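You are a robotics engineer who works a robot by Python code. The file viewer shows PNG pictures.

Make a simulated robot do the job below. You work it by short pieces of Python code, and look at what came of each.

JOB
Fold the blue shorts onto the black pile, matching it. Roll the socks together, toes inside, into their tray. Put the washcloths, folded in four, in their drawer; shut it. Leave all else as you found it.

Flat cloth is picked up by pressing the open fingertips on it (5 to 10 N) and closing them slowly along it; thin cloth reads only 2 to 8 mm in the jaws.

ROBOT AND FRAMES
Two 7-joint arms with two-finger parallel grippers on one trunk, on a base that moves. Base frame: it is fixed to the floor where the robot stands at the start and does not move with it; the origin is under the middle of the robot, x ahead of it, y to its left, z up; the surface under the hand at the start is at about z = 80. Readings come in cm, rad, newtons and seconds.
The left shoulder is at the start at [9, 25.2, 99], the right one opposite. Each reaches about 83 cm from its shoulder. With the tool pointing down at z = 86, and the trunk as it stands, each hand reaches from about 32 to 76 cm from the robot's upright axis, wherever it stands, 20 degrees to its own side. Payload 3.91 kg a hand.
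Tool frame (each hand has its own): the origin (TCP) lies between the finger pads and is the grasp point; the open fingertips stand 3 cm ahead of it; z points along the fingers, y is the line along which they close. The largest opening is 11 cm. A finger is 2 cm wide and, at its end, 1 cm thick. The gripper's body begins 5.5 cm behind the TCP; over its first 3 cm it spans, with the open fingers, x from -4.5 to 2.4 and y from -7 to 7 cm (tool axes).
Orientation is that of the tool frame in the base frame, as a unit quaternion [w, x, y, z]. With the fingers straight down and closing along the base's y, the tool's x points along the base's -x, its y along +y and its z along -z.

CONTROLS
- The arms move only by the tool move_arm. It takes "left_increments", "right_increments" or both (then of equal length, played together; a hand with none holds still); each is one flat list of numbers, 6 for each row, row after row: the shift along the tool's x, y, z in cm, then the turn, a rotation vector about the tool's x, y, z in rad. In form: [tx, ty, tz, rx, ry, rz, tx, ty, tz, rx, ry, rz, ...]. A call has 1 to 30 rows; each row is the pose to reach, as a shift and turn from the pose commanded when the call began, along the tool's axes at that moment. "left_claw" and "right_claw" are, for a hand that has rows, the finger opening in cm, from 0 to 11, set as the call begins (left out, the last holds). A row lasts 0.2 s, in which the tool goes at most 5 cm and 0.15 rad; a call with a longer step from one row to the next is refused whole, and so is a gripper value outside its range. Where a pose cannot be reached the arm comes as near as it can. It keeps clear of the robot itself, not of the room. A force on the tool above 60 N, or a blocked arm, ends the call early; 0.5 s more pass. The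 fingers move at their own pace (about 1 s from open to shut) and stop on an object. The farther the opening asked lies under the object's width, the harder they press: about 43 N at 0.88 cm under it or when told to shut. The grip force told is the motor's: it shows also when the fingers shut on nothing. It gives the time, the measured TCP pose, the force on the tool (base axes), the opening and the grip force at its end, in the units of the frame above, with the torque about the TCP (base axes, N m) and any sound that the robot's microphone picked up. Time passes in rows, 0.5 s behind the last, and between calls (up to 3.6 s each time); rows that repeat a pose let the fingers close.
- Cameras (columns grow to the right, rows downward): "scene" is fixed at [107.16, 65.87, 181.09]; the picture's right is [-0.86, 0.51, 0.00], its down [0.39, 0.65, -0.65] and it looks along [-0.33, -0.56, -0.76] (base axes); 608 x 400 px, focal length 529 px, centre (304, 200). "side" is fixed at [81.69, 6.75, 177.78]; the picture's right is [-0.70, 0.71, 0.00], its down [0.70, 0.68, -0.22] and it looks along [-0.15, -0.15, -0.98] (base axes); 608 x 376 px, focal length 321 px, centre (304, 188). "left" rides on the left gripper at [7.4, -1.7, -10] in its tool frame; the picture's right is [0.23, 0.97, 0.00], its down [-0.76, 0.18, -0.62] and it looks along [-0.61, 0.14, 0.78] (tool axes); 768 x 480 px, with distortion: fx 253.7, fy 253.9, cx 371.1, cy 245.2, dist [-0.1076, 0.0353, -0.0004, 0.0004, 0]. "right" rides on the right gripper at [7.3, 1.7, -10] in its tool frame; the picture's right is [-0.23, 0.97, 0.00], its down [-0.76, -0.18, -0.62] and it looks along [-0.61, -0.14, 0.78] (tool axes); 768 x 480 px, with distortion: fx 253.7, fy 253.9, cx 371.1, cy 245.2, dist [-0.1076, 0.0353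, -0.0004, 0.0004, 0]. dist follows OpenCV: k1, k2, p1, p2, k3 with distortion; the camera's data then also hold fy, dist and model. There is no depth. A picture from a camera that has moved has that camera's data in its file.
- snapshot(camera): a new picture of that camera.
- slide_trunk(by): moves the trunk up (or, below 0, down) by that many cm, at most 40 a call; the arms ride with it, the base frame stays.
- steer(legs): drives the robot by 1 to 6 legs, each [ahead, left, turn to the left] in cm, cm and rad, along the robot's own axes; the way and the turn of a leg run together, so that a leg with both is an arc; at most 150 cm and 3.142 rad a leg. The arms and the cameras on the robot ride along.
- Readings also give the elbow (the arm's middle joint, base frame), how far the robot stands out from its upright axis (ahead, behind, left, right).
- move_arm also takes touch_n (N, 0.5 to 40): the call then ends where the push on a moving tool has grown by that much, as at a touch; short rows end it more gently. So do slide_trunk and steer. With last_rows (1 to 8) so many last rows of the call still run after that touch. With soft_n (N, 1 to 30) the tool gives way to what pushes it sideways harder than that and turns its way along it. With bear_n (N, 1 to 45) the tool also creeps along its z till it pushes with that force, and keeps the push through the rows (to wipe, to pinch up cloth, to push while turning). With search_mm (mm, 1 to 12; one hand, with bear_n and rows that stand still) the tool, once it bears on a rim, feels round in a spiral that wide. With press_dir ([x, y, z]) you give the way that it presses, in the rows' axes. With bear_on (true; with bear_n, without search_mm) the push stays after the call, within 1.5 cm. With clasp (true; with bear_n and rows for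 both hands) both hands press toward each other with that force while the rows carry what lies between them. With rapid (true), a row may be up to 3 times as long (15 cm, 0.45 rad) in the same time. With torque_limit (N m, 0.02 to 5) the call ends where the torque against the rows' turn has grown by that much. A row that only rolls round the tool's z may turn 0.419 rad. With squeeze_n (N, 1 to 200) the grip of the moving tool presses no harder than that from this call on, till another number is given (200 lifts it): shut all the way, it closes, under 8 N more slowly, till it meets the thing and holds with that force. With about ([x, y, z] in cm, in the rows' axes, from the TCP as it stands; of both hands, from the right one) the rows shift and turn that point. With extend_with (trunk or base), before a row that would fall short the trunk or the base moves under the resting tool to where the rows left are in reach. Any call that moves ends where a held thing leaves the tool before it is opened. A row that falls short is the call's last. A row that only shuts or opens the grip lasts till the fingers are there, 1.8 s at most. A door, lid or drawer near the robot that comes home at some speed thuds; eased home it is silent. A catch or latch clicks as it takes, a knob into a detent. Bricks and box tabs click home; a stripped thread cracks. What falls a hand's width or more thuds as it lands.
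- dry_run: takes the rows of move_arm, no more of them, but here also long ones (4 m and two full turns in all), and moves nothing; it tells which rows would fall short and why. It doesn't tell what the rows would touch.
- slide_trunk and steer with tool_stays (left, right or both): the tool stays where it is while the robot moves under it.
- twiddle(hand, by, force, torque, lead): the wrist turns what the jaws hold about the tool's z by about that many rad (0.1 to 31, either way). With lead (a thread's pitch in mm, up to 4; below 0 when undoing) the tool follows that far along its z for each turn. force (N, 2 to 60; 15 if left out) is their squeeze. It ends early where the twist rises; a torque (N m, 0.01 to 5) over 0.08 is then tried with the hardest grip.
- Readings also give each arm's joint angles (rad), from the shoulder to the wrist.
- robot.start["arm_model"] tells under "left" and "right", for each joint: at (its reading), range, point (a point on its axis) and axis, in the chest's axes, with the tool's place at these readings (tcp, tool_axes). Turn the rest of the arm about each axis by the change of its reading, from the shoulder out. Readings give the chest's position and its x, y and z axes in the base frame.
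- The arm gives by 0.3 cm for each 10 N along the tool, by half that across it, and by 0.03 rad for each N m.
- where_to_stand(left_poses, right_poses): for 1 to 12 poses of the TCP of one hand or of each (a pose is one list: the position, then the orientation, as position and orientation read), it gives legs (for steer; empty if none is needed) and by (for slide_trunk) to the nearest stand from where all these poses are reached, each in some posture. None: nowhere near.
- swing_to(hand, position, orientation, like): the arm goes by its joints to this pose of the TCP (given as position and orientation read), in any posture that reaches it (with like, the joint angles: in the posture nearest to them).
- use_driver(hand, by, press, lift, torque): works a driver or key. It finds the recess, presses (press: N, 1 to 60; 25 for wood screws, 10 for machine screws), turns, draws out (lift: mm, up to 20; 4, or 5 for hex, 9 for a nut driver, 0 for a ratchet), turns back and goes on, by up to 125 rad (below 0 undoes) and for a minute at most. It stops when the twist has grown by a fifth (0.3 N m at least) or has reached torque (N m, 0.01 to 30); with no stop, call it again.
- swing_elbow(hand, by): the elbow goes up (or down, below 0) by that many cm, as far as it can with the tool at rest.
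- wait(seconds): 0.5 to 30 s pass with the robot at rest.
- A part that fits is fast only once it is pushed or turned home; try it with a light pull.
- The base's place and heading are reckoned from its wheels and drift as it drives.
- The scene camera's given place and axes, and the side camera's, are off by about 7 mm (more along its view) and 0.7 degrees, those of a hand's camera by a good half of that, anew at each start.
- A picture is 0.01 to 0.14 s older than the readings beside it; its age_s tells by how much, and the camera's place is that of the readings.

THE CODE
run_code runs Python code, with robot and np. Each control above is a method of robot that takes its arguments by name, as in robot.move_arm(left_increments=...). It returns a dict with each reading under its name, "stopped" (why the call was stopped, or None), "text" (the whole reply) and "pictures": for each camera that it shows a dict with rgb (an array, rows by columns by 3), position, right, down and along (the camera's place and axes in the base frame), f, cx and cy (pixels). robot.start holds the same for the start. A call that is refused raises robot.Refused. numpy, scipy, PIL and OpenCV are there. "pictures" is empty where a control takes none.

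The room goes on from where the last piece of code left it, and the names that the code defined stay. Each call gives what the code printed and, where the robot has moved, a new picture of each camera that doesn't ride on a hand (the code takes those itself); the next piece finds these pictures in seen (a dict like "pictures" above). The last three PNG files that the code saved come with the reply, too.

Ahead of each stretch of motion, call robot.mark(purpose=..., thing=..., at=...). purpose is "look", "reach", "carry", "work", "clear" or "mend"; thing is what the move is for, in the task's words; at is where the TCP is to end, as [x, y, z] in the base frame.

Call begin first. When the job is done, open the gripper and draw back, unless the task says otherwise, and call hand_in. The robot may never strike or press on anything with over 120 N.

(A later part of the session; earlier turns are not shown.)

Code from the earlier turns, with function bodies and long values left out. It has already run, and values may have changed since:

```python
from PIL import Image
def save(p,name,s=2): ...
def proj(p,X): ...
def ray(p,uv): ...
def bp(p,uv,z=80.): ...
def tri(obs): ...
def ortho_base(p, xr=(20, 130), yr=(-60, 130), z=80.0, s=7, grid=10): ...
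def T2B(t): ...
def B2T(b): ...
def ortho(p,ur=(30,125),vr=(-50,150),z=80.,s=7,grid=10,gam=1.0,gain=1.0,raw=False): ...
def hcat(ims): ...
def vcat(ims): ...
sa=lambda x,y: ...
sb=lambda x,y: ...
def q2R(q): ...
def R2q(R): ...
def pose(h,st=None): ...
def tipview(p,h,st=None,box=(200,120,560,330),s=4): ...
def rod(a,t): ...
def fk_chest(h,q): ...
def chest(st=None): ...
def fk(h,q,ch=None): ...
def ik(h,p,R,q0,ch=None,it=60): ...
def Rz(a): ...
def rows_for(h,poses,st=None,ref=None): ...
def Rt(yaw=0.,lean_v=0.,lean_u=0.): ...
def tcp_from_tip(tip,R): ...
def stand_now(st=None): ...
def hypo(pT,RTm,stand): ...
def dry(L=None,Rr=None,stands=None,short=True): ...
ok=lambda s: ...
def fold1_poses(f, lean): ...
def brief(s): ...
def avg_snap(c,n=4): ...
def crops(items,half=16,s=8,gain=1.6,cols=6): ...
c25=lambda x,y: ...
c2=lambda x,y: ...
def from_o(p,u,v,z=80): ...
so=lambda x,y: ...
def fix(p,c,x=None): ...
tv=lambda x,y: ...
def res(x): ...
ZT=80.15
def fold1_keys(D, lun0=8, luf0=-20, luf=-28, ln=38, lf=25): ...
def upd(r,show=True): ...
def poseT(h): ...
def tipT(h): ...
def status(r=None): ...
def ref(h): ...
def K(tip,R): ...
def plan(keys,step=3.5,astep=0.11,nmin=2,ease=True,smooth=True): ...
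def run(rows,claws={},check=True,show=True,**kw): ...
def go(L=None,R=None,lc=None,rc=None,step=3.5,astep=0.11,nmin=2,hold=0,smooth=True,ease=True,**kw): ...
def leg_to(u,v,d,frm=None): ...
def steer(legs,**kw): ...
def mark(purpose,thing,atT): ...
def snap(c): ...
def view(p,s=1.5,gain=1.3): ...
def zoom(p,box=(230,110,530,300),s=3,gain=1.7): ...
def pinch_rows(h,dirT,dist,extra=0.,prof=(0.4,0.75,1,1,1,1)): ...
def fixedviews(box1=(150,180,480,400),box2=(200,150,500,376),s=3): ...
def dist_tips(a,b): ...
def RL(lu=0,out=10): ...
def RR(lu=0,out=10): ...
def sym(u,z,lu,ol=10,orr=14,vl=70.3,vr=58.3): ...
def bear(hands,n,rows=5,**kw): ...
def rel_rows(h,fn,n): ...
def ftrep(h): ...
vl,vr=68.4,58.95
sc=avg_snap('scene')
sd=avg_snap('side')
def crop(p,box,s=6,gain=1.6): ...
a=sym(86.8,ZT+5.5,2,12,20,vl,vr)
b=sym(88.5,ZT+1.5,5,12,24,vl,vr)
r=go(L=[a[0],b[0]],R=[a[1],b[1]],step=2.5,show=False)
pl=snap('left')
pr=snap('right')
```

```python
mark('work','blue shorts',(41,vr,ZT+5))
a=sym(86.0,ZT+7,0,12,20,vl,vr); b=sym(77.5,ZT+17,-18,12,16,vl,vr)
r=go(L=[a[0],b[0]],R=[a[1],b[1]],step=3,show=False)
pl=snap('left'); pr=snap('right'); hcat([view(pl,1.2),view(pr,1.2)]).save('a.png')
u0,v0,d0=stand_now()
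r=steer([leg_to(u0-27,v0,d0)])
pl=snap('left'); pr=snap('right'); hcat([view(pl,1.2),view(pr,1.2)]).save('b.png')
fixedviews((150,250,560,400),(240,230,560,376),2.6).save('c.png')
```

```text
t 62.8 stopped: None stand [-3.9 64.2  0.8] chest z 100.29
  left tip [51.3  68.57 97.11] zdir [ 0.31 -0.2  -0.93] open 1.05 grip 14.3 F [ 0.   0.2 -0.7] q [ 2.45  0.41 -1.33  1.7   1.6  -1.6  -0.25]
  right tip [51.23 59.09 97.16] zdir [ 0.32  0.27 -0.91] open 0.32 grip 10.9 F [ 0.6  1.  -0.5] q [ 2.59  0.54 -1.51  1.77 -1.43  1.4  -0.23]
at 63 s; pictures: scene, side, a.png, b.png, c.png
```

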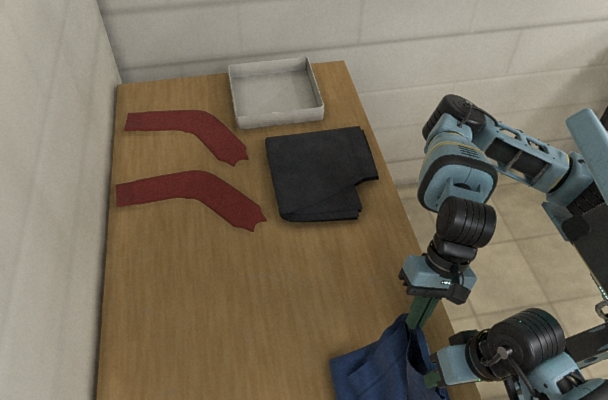

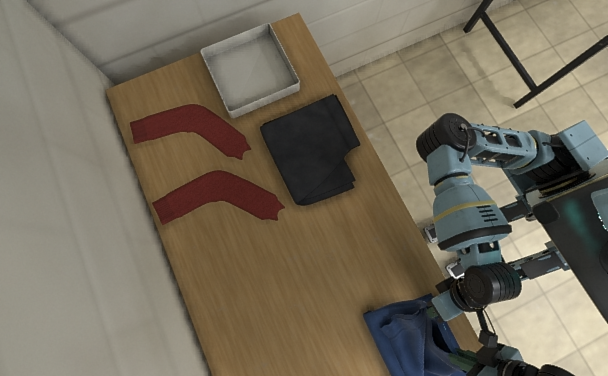

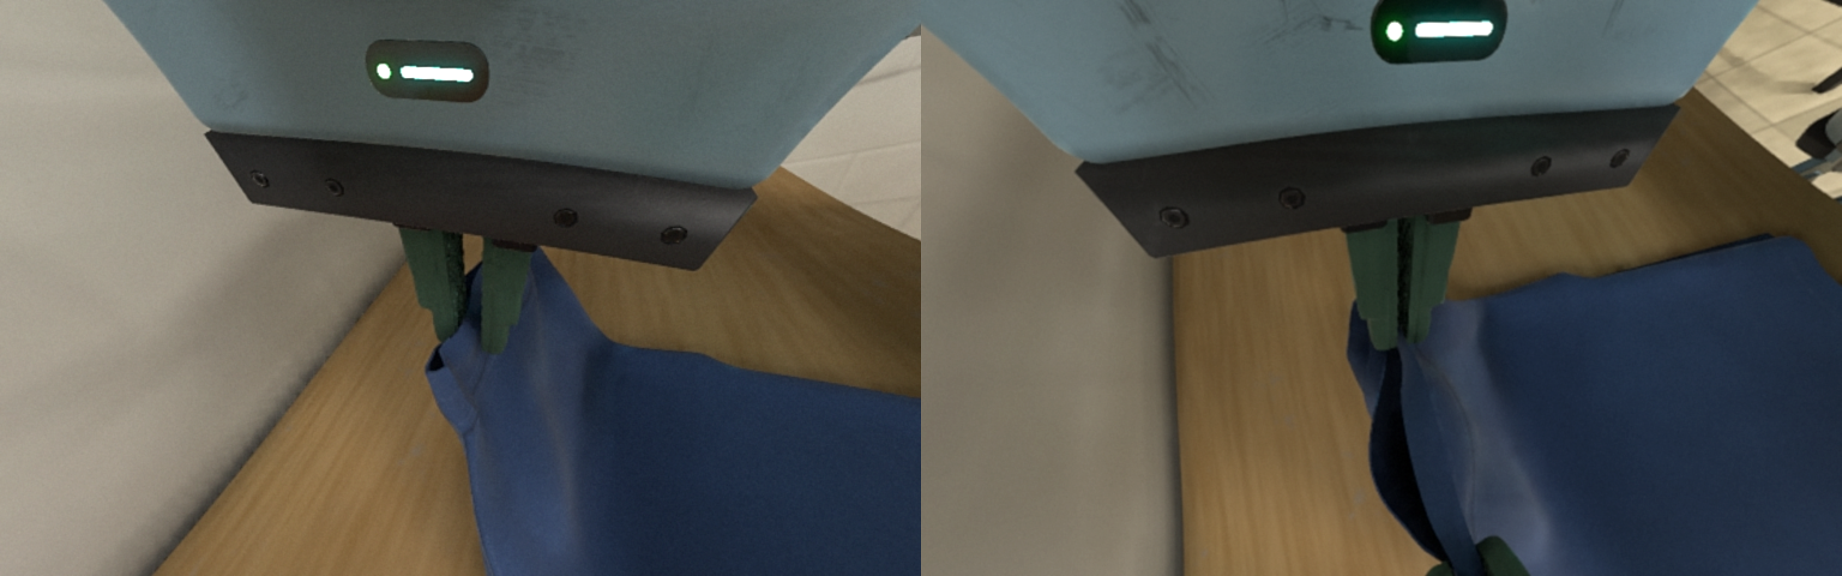

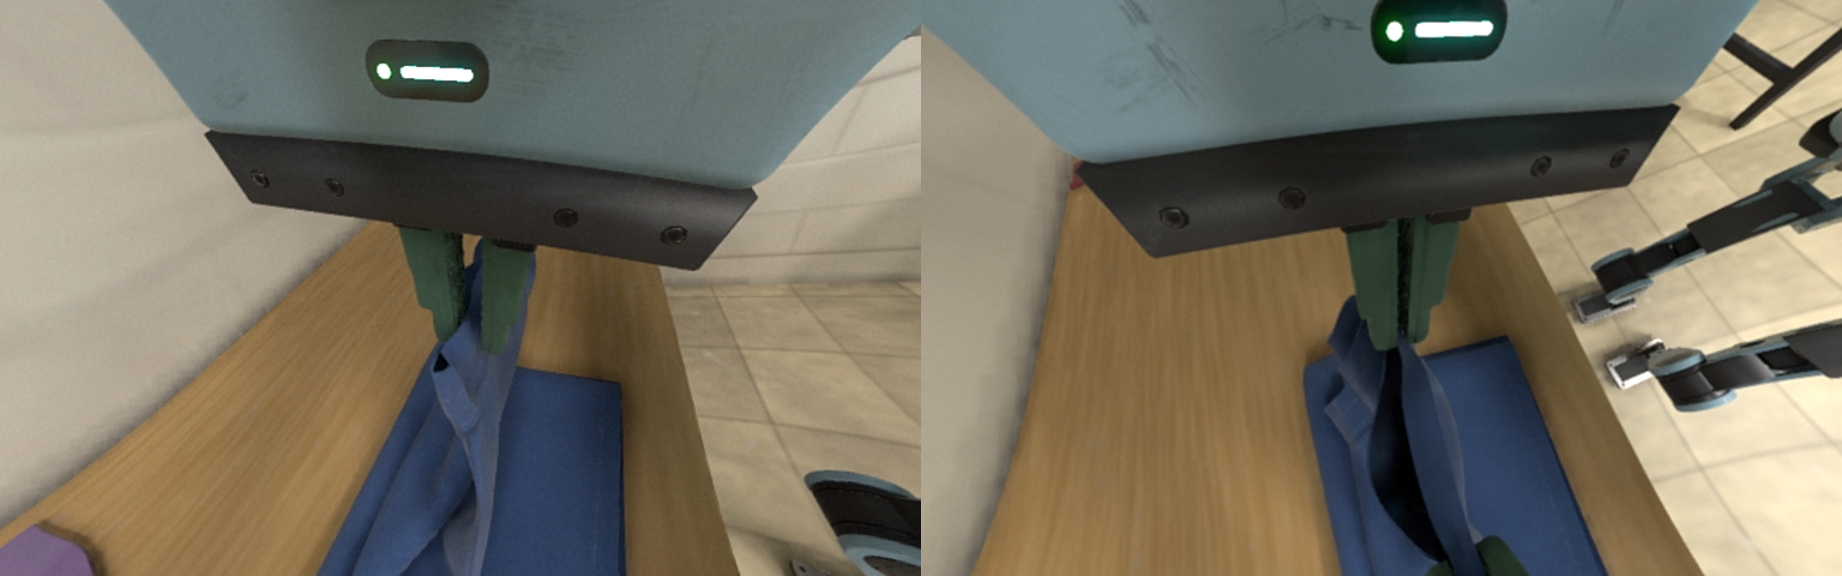

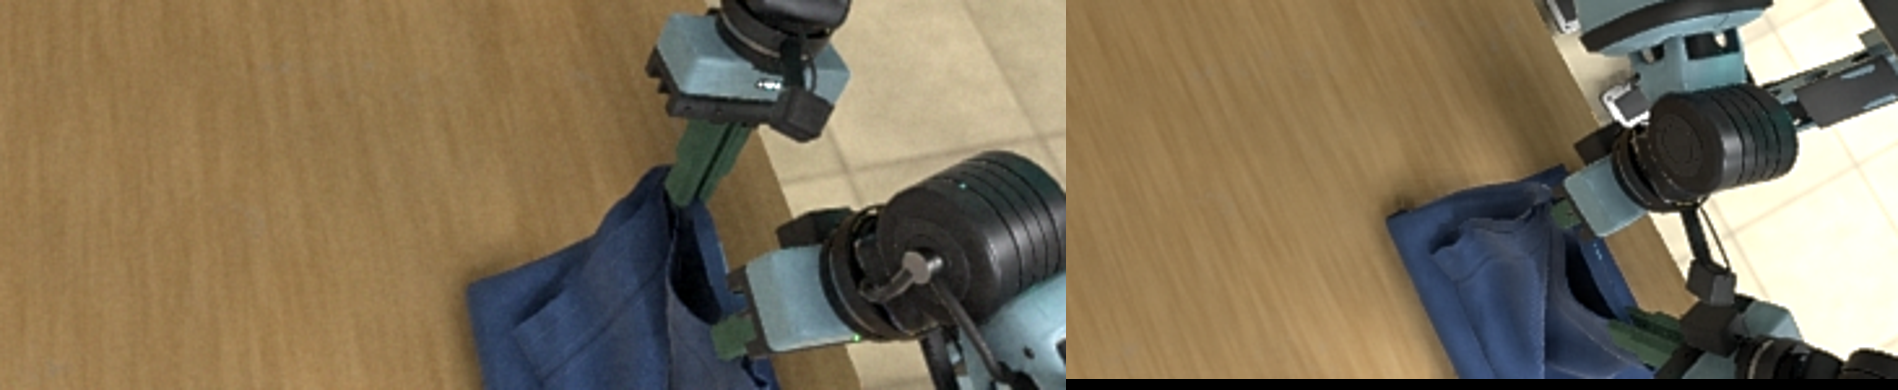

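```python
sc=avg_snap('scene'); sd=avg_snap('side'); sc=fix(sc,'scene'); sd=fix(sd,'side')
hcat([crop(sc,(320,300,470,400),6),crop(sd,(350,280,500,376),6)]).save('a.png')
hcat([ortho(p,ur=(32,72),vr=(50,90),z=ZT+.4,s=22,grid=2,gain=1.8) for p in (pl,pr)]).save('b.png')
hcat([ortho(p,ur=(32,72),vr=(50,90),z=ZT+.4,s=22,grid=2,gain=1.5) for p in (sd,sc)]).save('c.png')
```

```text
at 63 s; pictures: a.png, b.png, c.png
```

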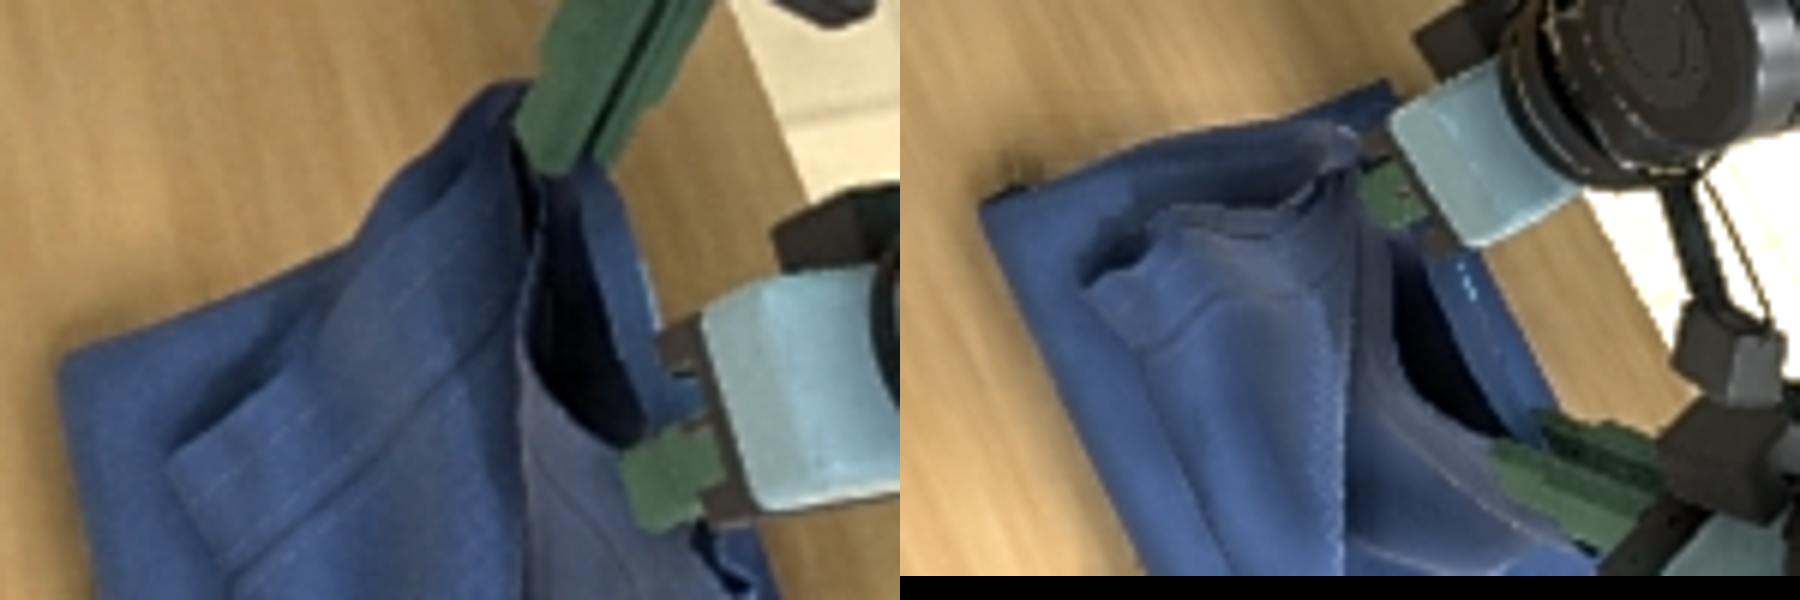

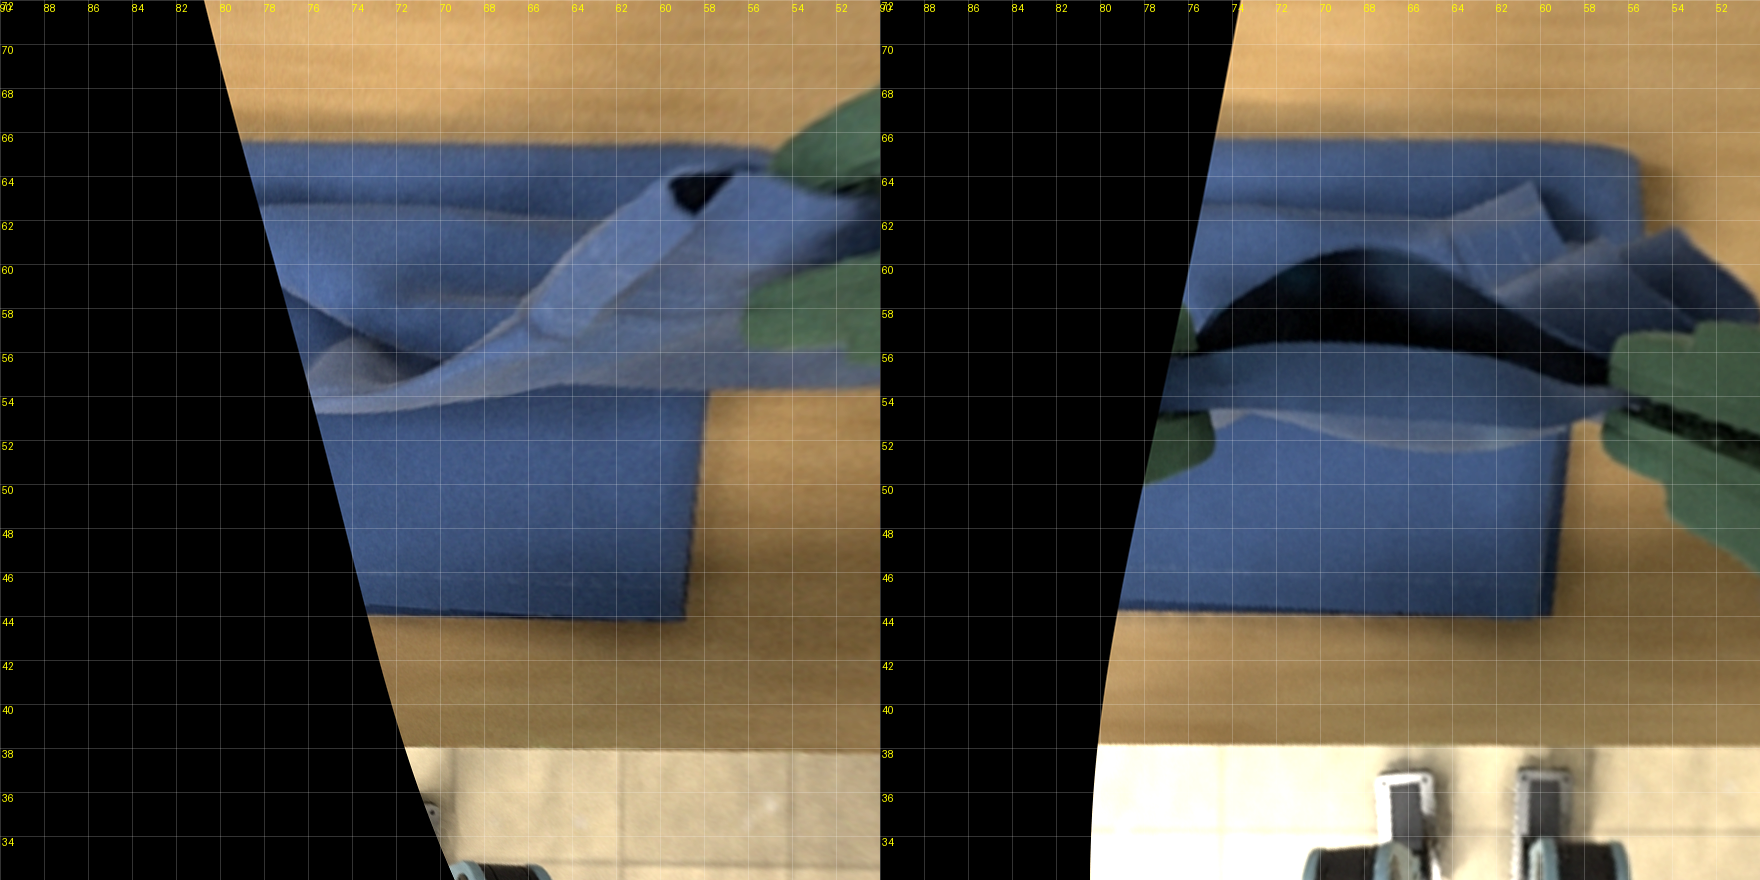

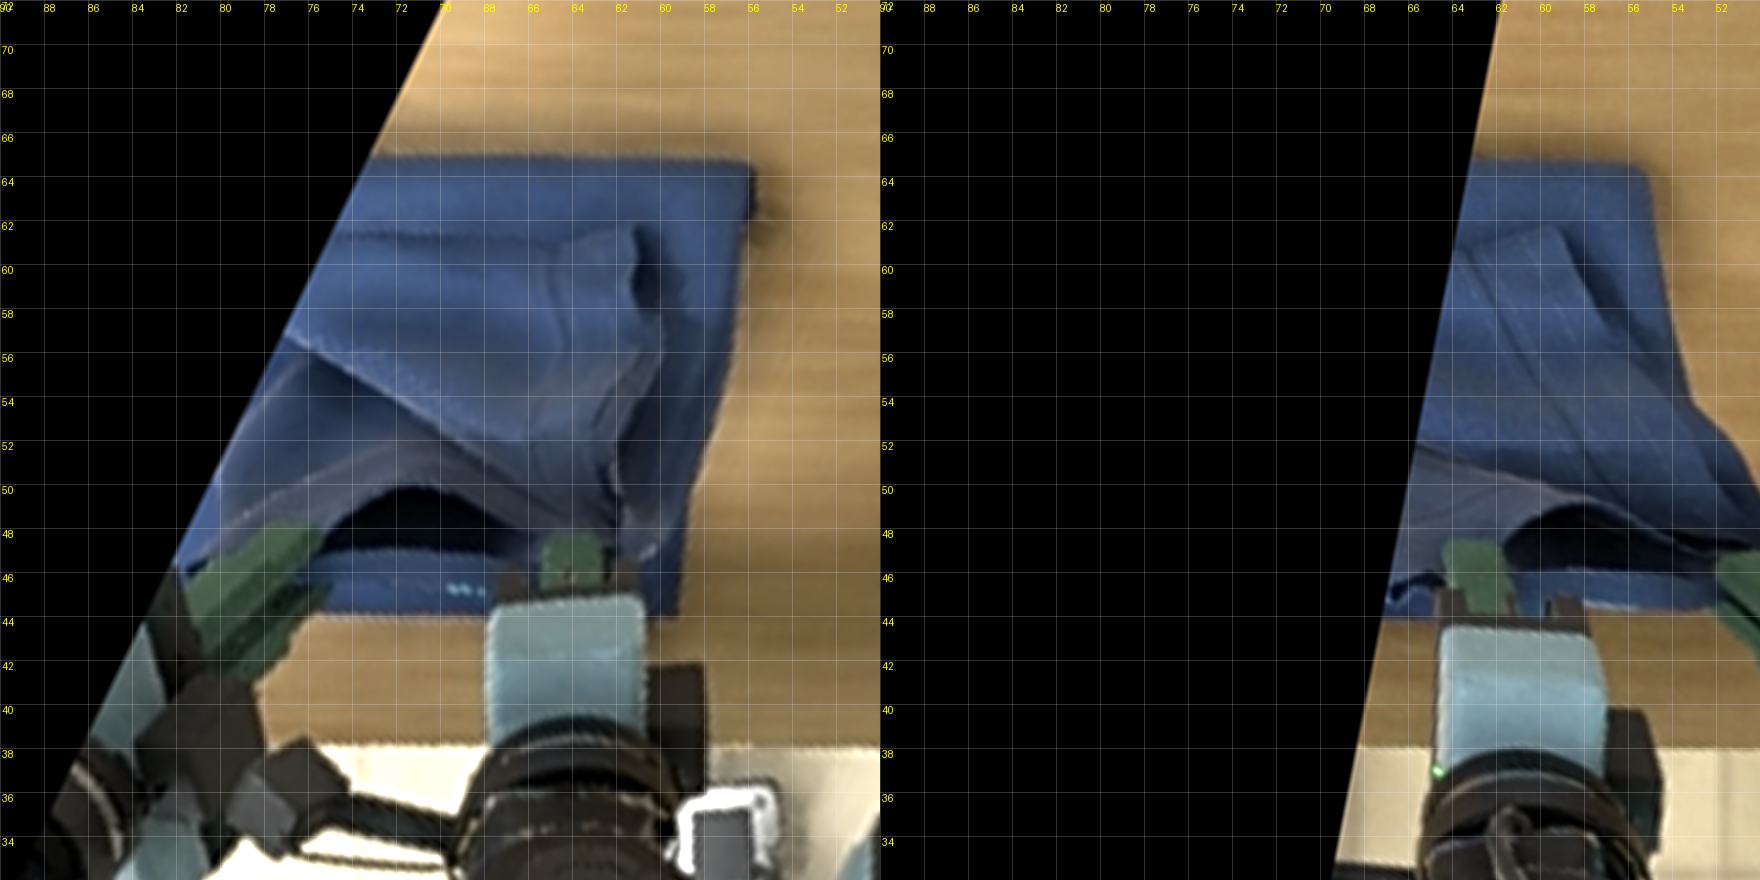

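```python
vl,vr=68.55,59.1
mark('work','blue shorts',(38.5,vr,ZT+4.5))
a=sym(44.5,ZT+9,-33,12,16,vl,vr); b=sym(40.4,ZT+2.2,-45,12,16,vl,vr)
r=go(L=[a[0],b[0]],R=[a[1],b[1]],step=2.3,astep=0.08)
pl=snap('left'); pr=snap('right'); hcat([view(pl,1.2),view(pr,1.2)]).save('a.png')
sc=fix(avg_snap('scene'),'scene'); sd=fix(avg_snap('side'),'side')
hcat([ortho(p,ur=(32,72),vr=(50,90),z=ZT+1.5,s=22,grid=2,gain=1.5) for p in (sd,sc)]).save('c.png')
```

```text
Traceback (most recent call last):
  File "code42", line 5, in <module>
    r=go(L=[a[0],b[0]],R=[a[1],b[1]],step=2.3,astep=0.08)
  File "code15", line 68, in go
    return run(rows,{h:c for h,c in (('left',lc),('right',rc)) if c is not None},**kw)
  File "code15", line 54, in run
    if not ok(t): raise RuntimeError(t)
                  ^^^^^^^^^^^^^^^^^^^^^
RuntimeError: right hand would fall short: row 11 (row 11: joint 4 at its end (1 is at the shoulder); short by 0.8 cm and 0.017 rad; the last pose is in reach with the trunk moved by 5.0 cm; with extend_with the robot looks for a place from which the rows are in reach)
at 63 s; pictures: scene, side
```

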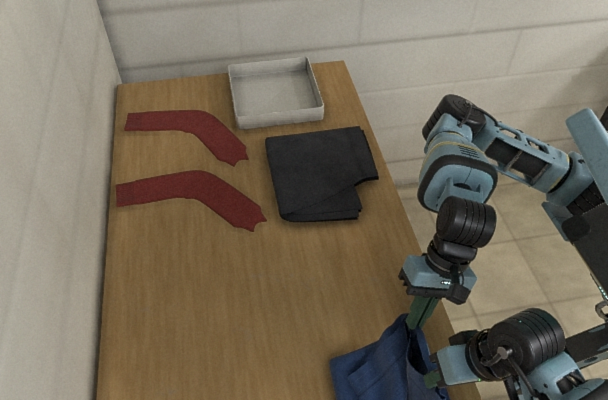

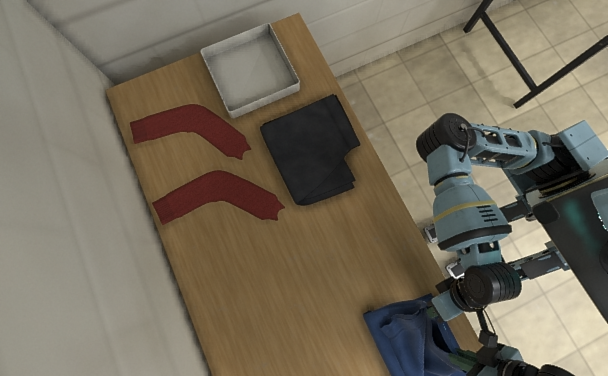

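```python
mark('work','blue shorts',(38.7,vr,ZT+4.5))
r=go(L=[K((44.5,vl,ZT+9),RL(-33,12)),K((40.4,vl,ZT+2.2),RL(-44,12))],R=[K((44.5,vr,ZT+9),RR(-28,16)),K((40.4,vr,ZT+2.2),RR(-36,16))],step=2.3,astep=0.08)
pl=snap('left'); pr=snap('right'); hcat([view(pl,1.2),view(pr,1.2)]).save('a.png')
sc=fix(avg_snap('scene'),'scene'); sd=fix(avg_snap('side'),'side')
hcat([ortho(p,ur=(32,72),vr=(50,90),z=ZT+1.5,s=22,grid=2,gain=1.5) for p in (sd,sc)]).save('c.png')
```

```text
t 65.6 stopped: None stand [-3.9 64.2  0.8] chest z 100.25
  left tip [40.29 68.47 82.36] zdir [ 0.69 -0.15 -0.7 ] open 1.05 grip 14.5 F [-0.2  0.5 -0.1] q [ 2.27  0.41 -1.67  2.47  0.78 -1.68  0.54]
  right tip [40.32 59.1  82.36] zdir [ 0.59  0.22 -0.78] open 0.32 grip 11.4 F [1.3 1.  0. ] q [ 2.43  0.54 -1.76  2.48 -2.19  1.42  0.58]
  * left joints allow a turn about the tool's z of [4.014, -2.793]
  * right joints allow a turn about the tool's z of [2.967, -3.84]
at 66 s; pictures: scene, side, a.png, c.png
```

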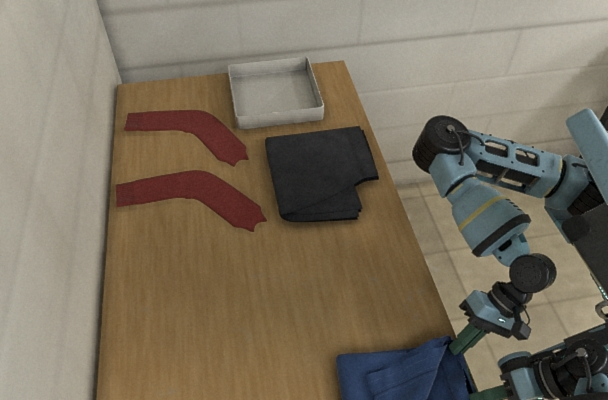

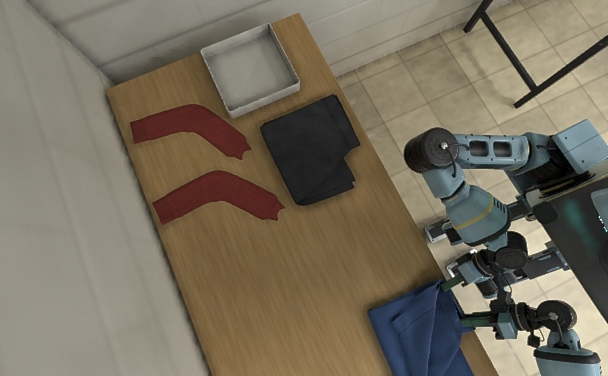

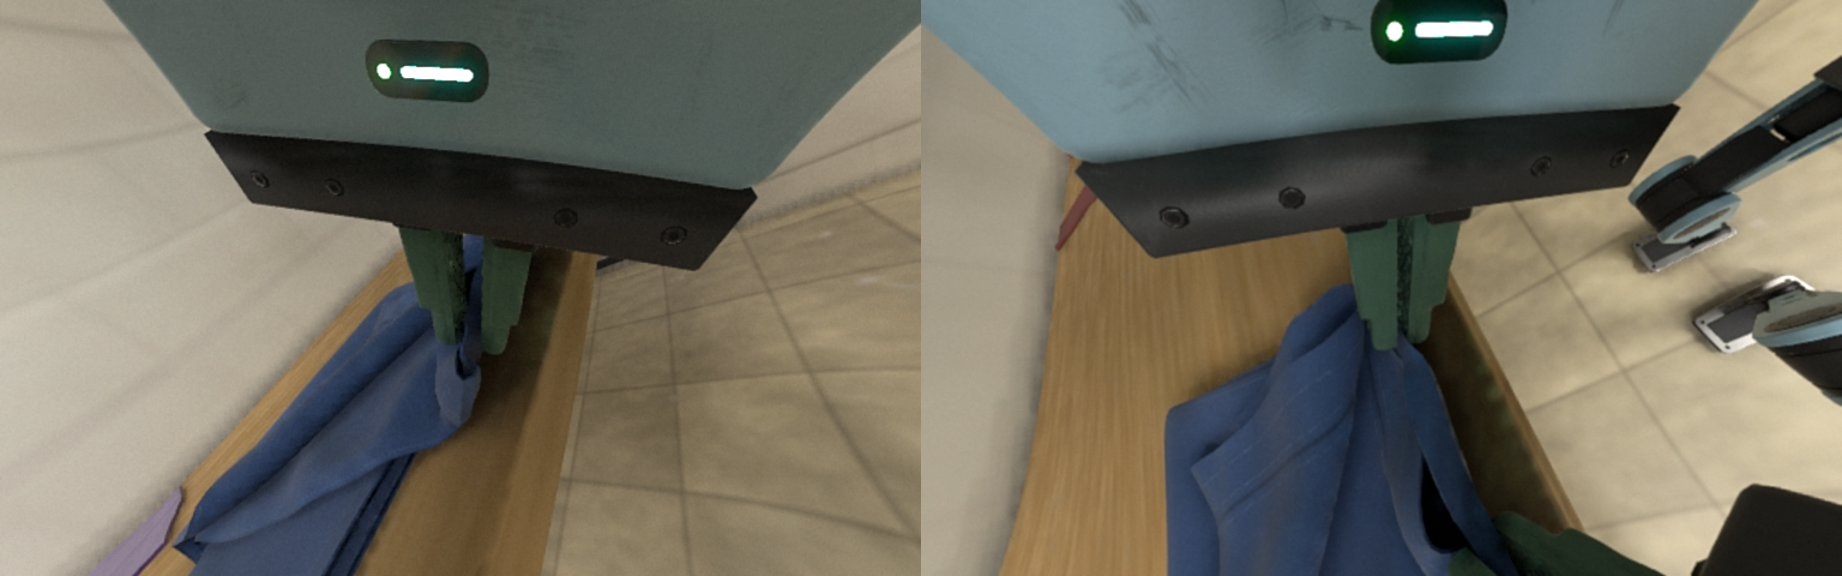

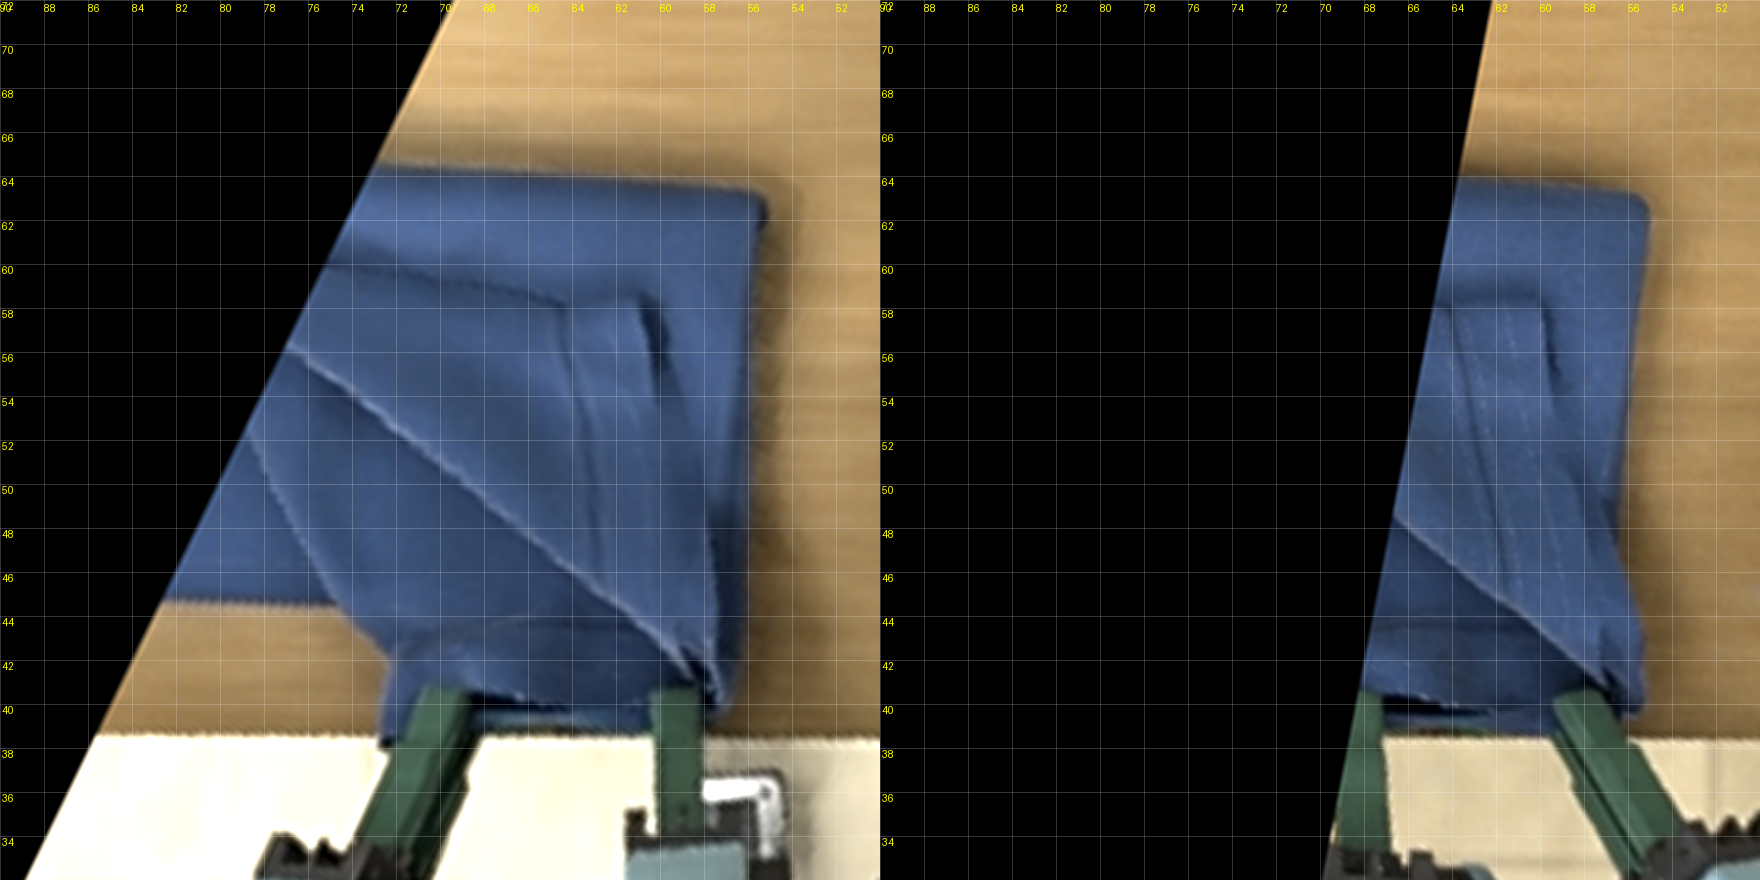

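```python
mark('clear','blue shorts',(35,71,ZT+9))
r=go(L=[K((40.0,vl,ZT+3.0),RL(-44,12))],lc=4.0,nmin=2,hold=1,show=False)
mark('mend','blue shorts',(56.5,63,ZT+11))
r=go(L=[K((36.5,70,ZT+5),RL(-38,12)),K((40,71,ZT+12),RL(-20,10)),K((55.5,65,ZT+9.5),RL(0,6))],step=3.5)
pl=snap('left'); pr=snap('right'); hcat([view(pl,1.2),view(pr,1.2)]).save('a.png')
sc=fix(avg_snap('scene'),'scene'); sd=fix(avg_snap('side'),'side')
hcat([ortho(p,ur=(32,72),vr=(50,90),z=ZT+2,s=22,grid=2,gain=1.6) for p in (pl,pr)]).save('c.png')
```

```text
Traceback (most recent call last):
  File "code44", line 5, in <module>
    r=go(L=[K((36.5,70,ZT+5),RL(-38,12)),K((40,71,ZT+12),RL(-20,10)),K((55.5,65,ZT+9.5),RL(0,6))],step=3.5)
  File "code15", line 68, in go
    return run(rows,{h:c for h,c in (('left',lc),('right',rc)) if c is not None},**kw)
  File "code15", line 54, in run
    if not ok(t): raise RuntimeError(t)
                  ^^^^^^^^^^^^^^^^^^^^^
RuntimeError: left hand would fall short: row 2 (row 2: joint 4 at its end (1 is at the shoulder); short by 2.2 cm and 0.052 rad; another posture of the arm reaches the last pose; with extend_with the robot looks for a place from which the rows are in reach)
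at 66 s; pictures: scene, side
```

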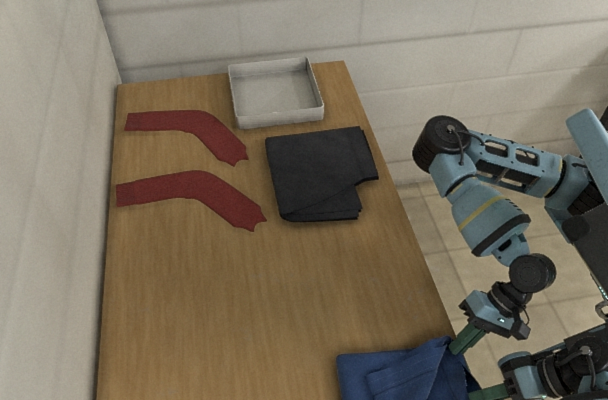

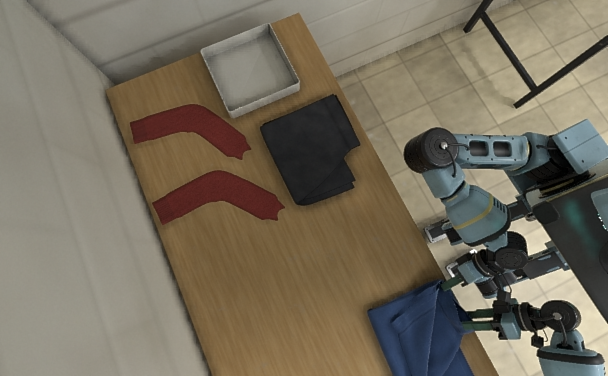

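```python
r=go(L=[K((37.3,70,ZT+4.6),RL(-28,12)),K((40,71,ZT+11),RL(-14,10)),K((55.5,65,ZT+9.5),RL(0,6))],step=3.5)
pl=snap('left'); pr=snap('right'); hcat([view(pl,1.2),view(pr,1.2)]).save('a.png')
sc=fix(avg_snap('scene'),'scene'); sd=fix(avg_snap('side'),'side')
hcat([ortho(p,ur=(32,72),vr=(50,90),z=ZT+2,s=22,grid=2,gain=1.6) for p in (pl,pr)]).save('c.png')
```

```text
t 69.4 stopped: None stand [-3.9 64.2  0.8] chest z 100.27
  left tip [55.44 64.99 89.61] zdir [-0.   -0.1  -0.99] open 3.96 grip 0.1 F [-0.2  0.2 -0.1] q [ 2.35  0.13 -1.4   1.16  1.69 -1.71 -0.54]
  right tip [40.36 59.09 82.36] zdir [ 0.59  0.22 -0.78] open 0.32 grip 11.6 F [1.4 1.4 0. ] q [ 2.43  0.54 -1.76  2.47 -2.19  1.42  0.57]
  * left joints allow a turn about the tool's z of [2.443, -3.491]
at 69 s; pictures: scene, side, a.png, c.png
```

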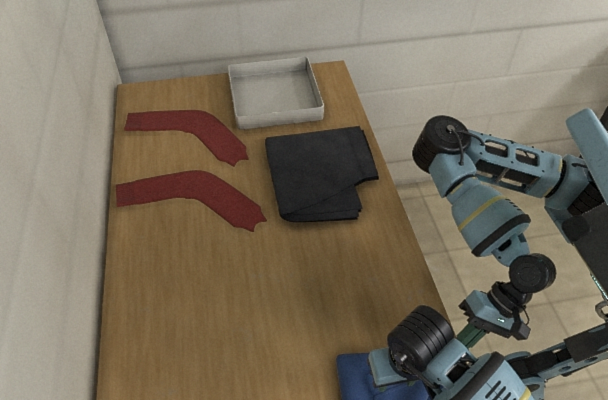

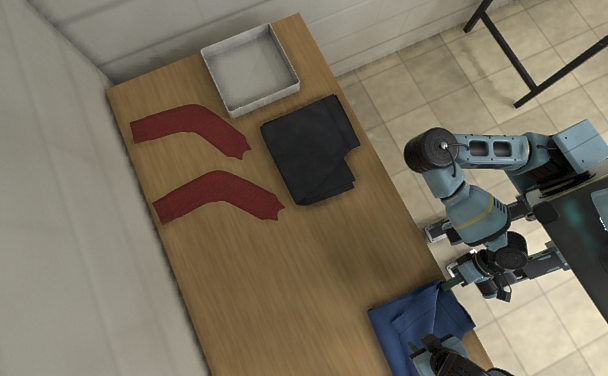

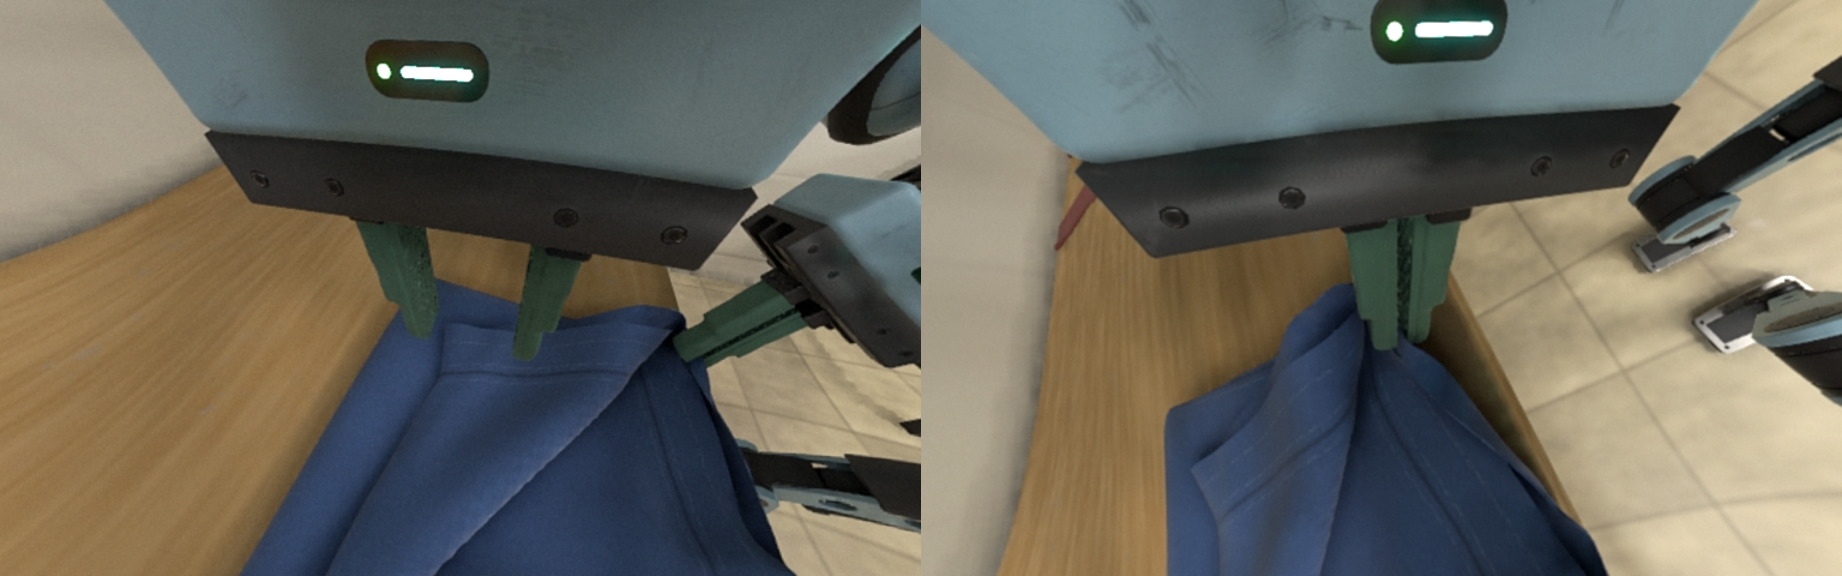

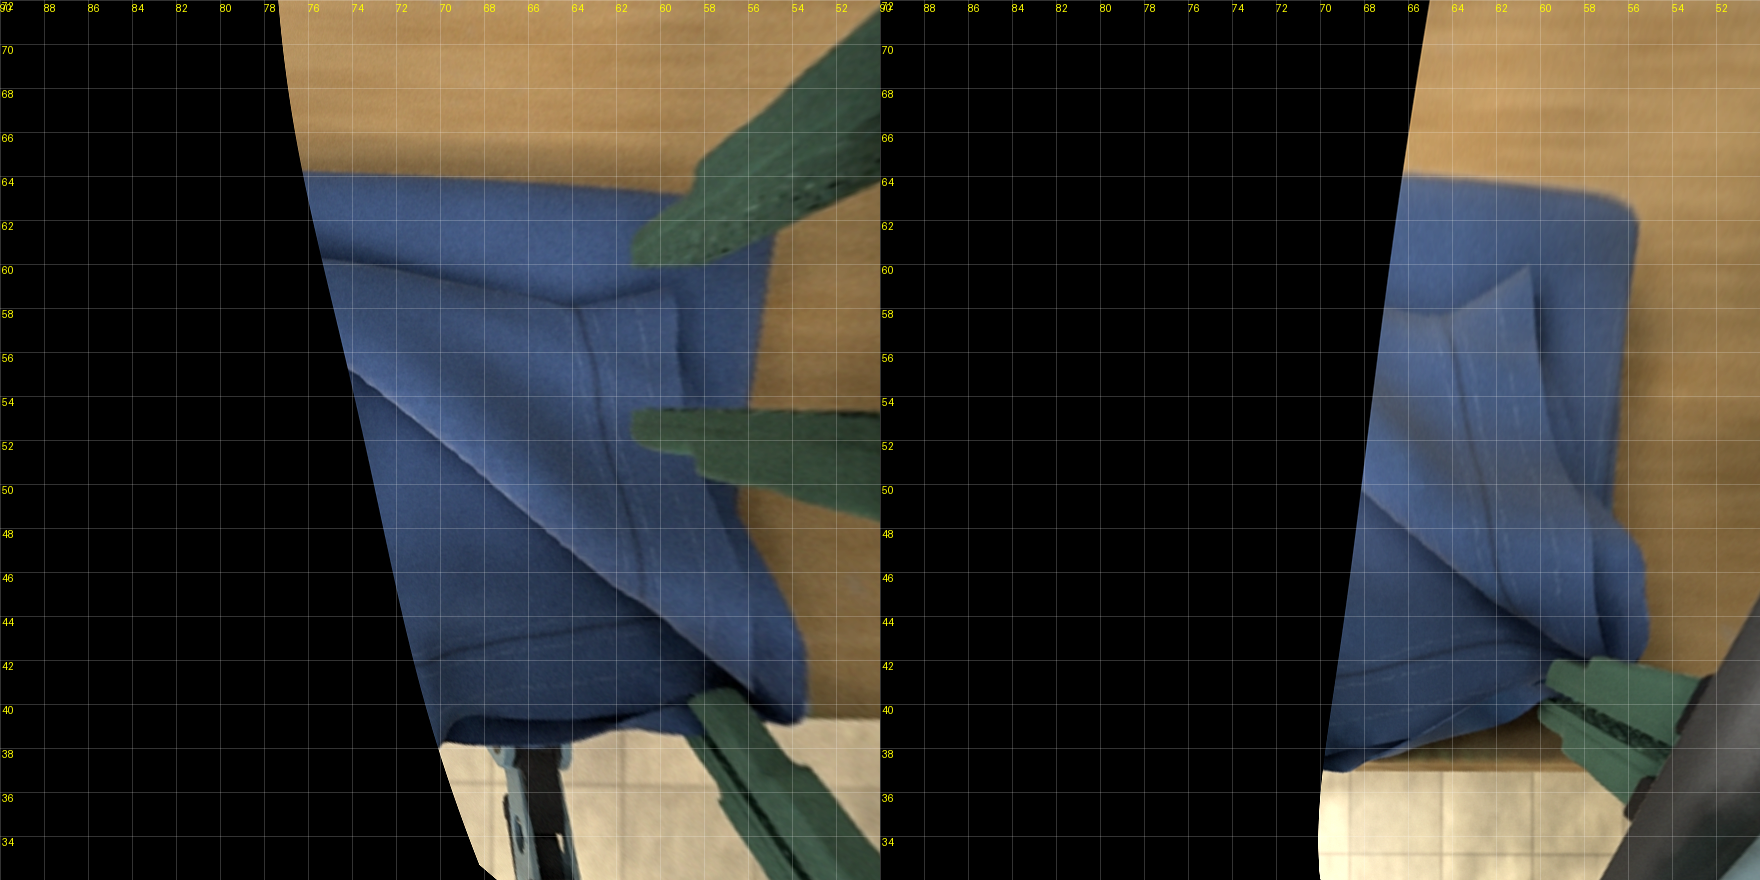

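```python
def o2px(p,u,v,z): return tuple(proj(p,T2B([u,v,z])))
for n,a,b in (('corner',(58.9,59.7),(59.9,60.5)),('seam',(58.1,63.8),(57.6,64.4))):
    X,e=tri([(pl,o2px(pl,*a,ZT+2)),(pr,o2px(pr,*b,ZT+2))]); print(n,B2T(X).round(1),e)
Rc=Rt(0,-4,0)
mark('mend','blue shorts',(56.2,61.6,ZT+4.2))
r=go(L=[K((56.2,62.2,ZT+6),Rt(-25,-2,0)),K((56.2,61.5,ZT+4.0),Rc)],step=3,astep=0.14)
pl=snap('left'); hcat([view(pl,1.2),ortho(pl,ur=(46,68),vr=(50,74),z=ZT+2.2,s=26,grid=1,gain=1.7)]).save('a.png')
```

```text
corner [58.6 60.5 82.9] [array([-0.1, -2.1]), array([2. , 1.3])]
seam [58.  64.1 82.2] [array([-0.4, -4. ]), array([3.3, 2.6])]
t 72.7 stopped: None stand [-3.9 64.2  0.8] chest z 100.29
  left tip [56.17 61.4  84.16] zdir [ 0.    0.07 -1.  ] open 3.96 grip 0.0 F [-0.2 -0.1  0. ] q [ 2.35 -0.08 -1.58  0.94  1.66 -1.69  1.  ]
  right tip [40.35 59.09 82.37] zdir [ 0.59  0.22 -0.78] open 0.32 grip 11.6 F [ 1.3  1.2 -0.3] q [ 2.43  0.54 -1.76  2.47 -2.19  1.42  0.57]
  * left joints allow a turn about the tool's z of [4.014, -1.92]
at 73 s; pictures: scene, side, a.png
```

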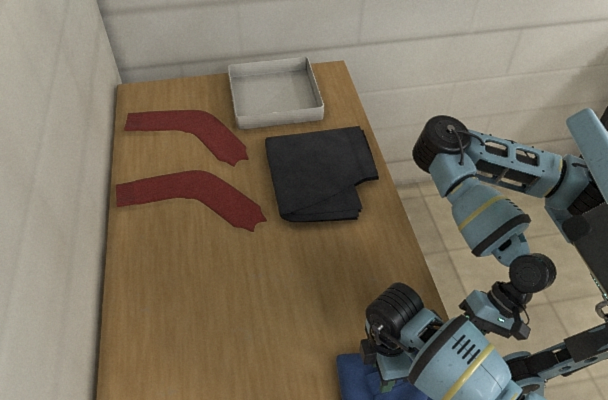

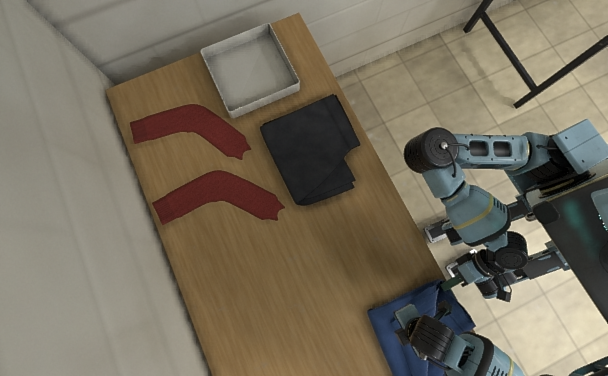

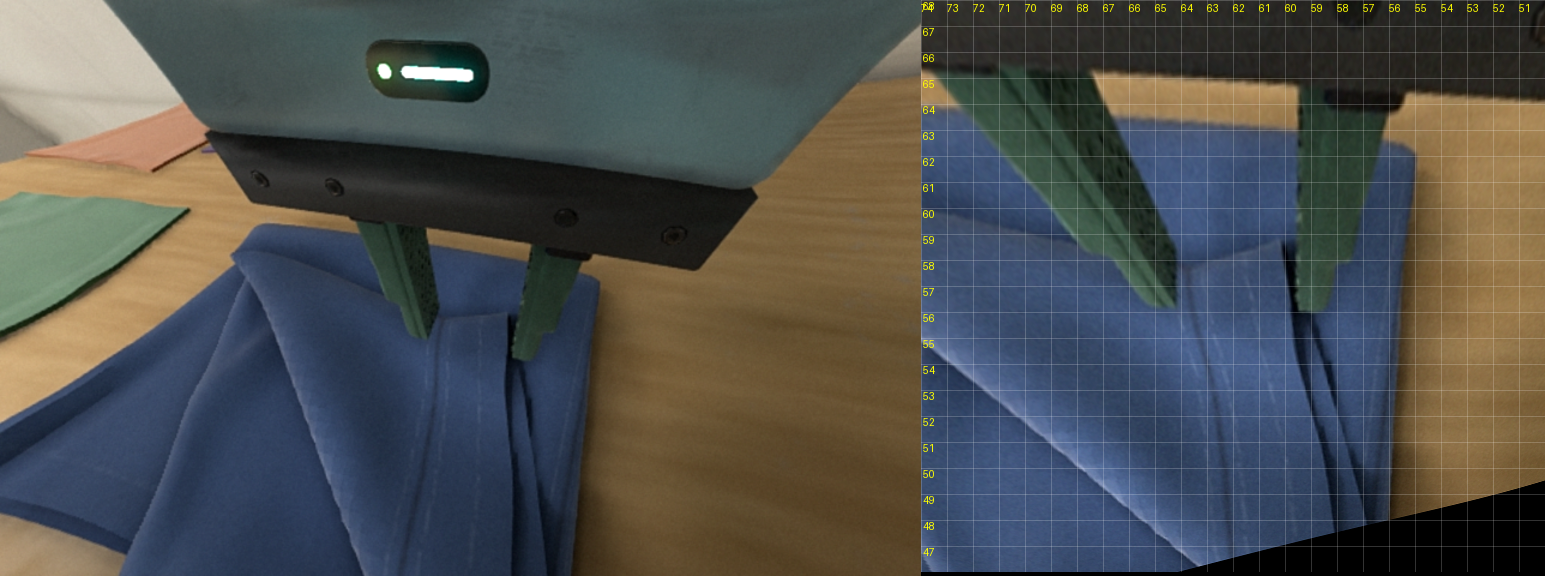

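```python
r=go(L=[K((56.3,60.75,ZT+1.7),Rc)],lc=4.6,step=1.2,show=False)
r=bear(['left'],5,6); ftrep('left')
pl=snap('left'); a=zoom(pl)
a.save('a.png')
```

```text
t 75.4 stopped: None stand [-3.9 64.2  0.8] chest z 100.29
  left tip [56.26 60.73 81.04] zdir [ 0.    0.07 -1.  ] open 4.56 grip 0.0 F [ 0.2 -0.2  3. ] q [ 2.29 -0.1  -1.6   0.93  1.63 -1.65  1.01]
  right tip [40.34 59.09 82.37] zdir [ 0.59  0.22 -0.78] open 0.32 grip 11.7 F [ 1.4  1.3 -0.4] q [ 2.43  0.54 -1.76  2.47 -2.19  1.42  0.57]
  * left_mean force [0.13, 0.16, 1.13]
  * right_mean force [1.69, 0.75, -0.38]
  * left joints allow a turn about the tool's z of [4.014, -1.92]
left tool F [-0.2  0.  -3. ] tool M [-0.001 -0.03  -0.022] y of contact (cm) -0.02
at 76 s; pictures: scene, side, a.png
```

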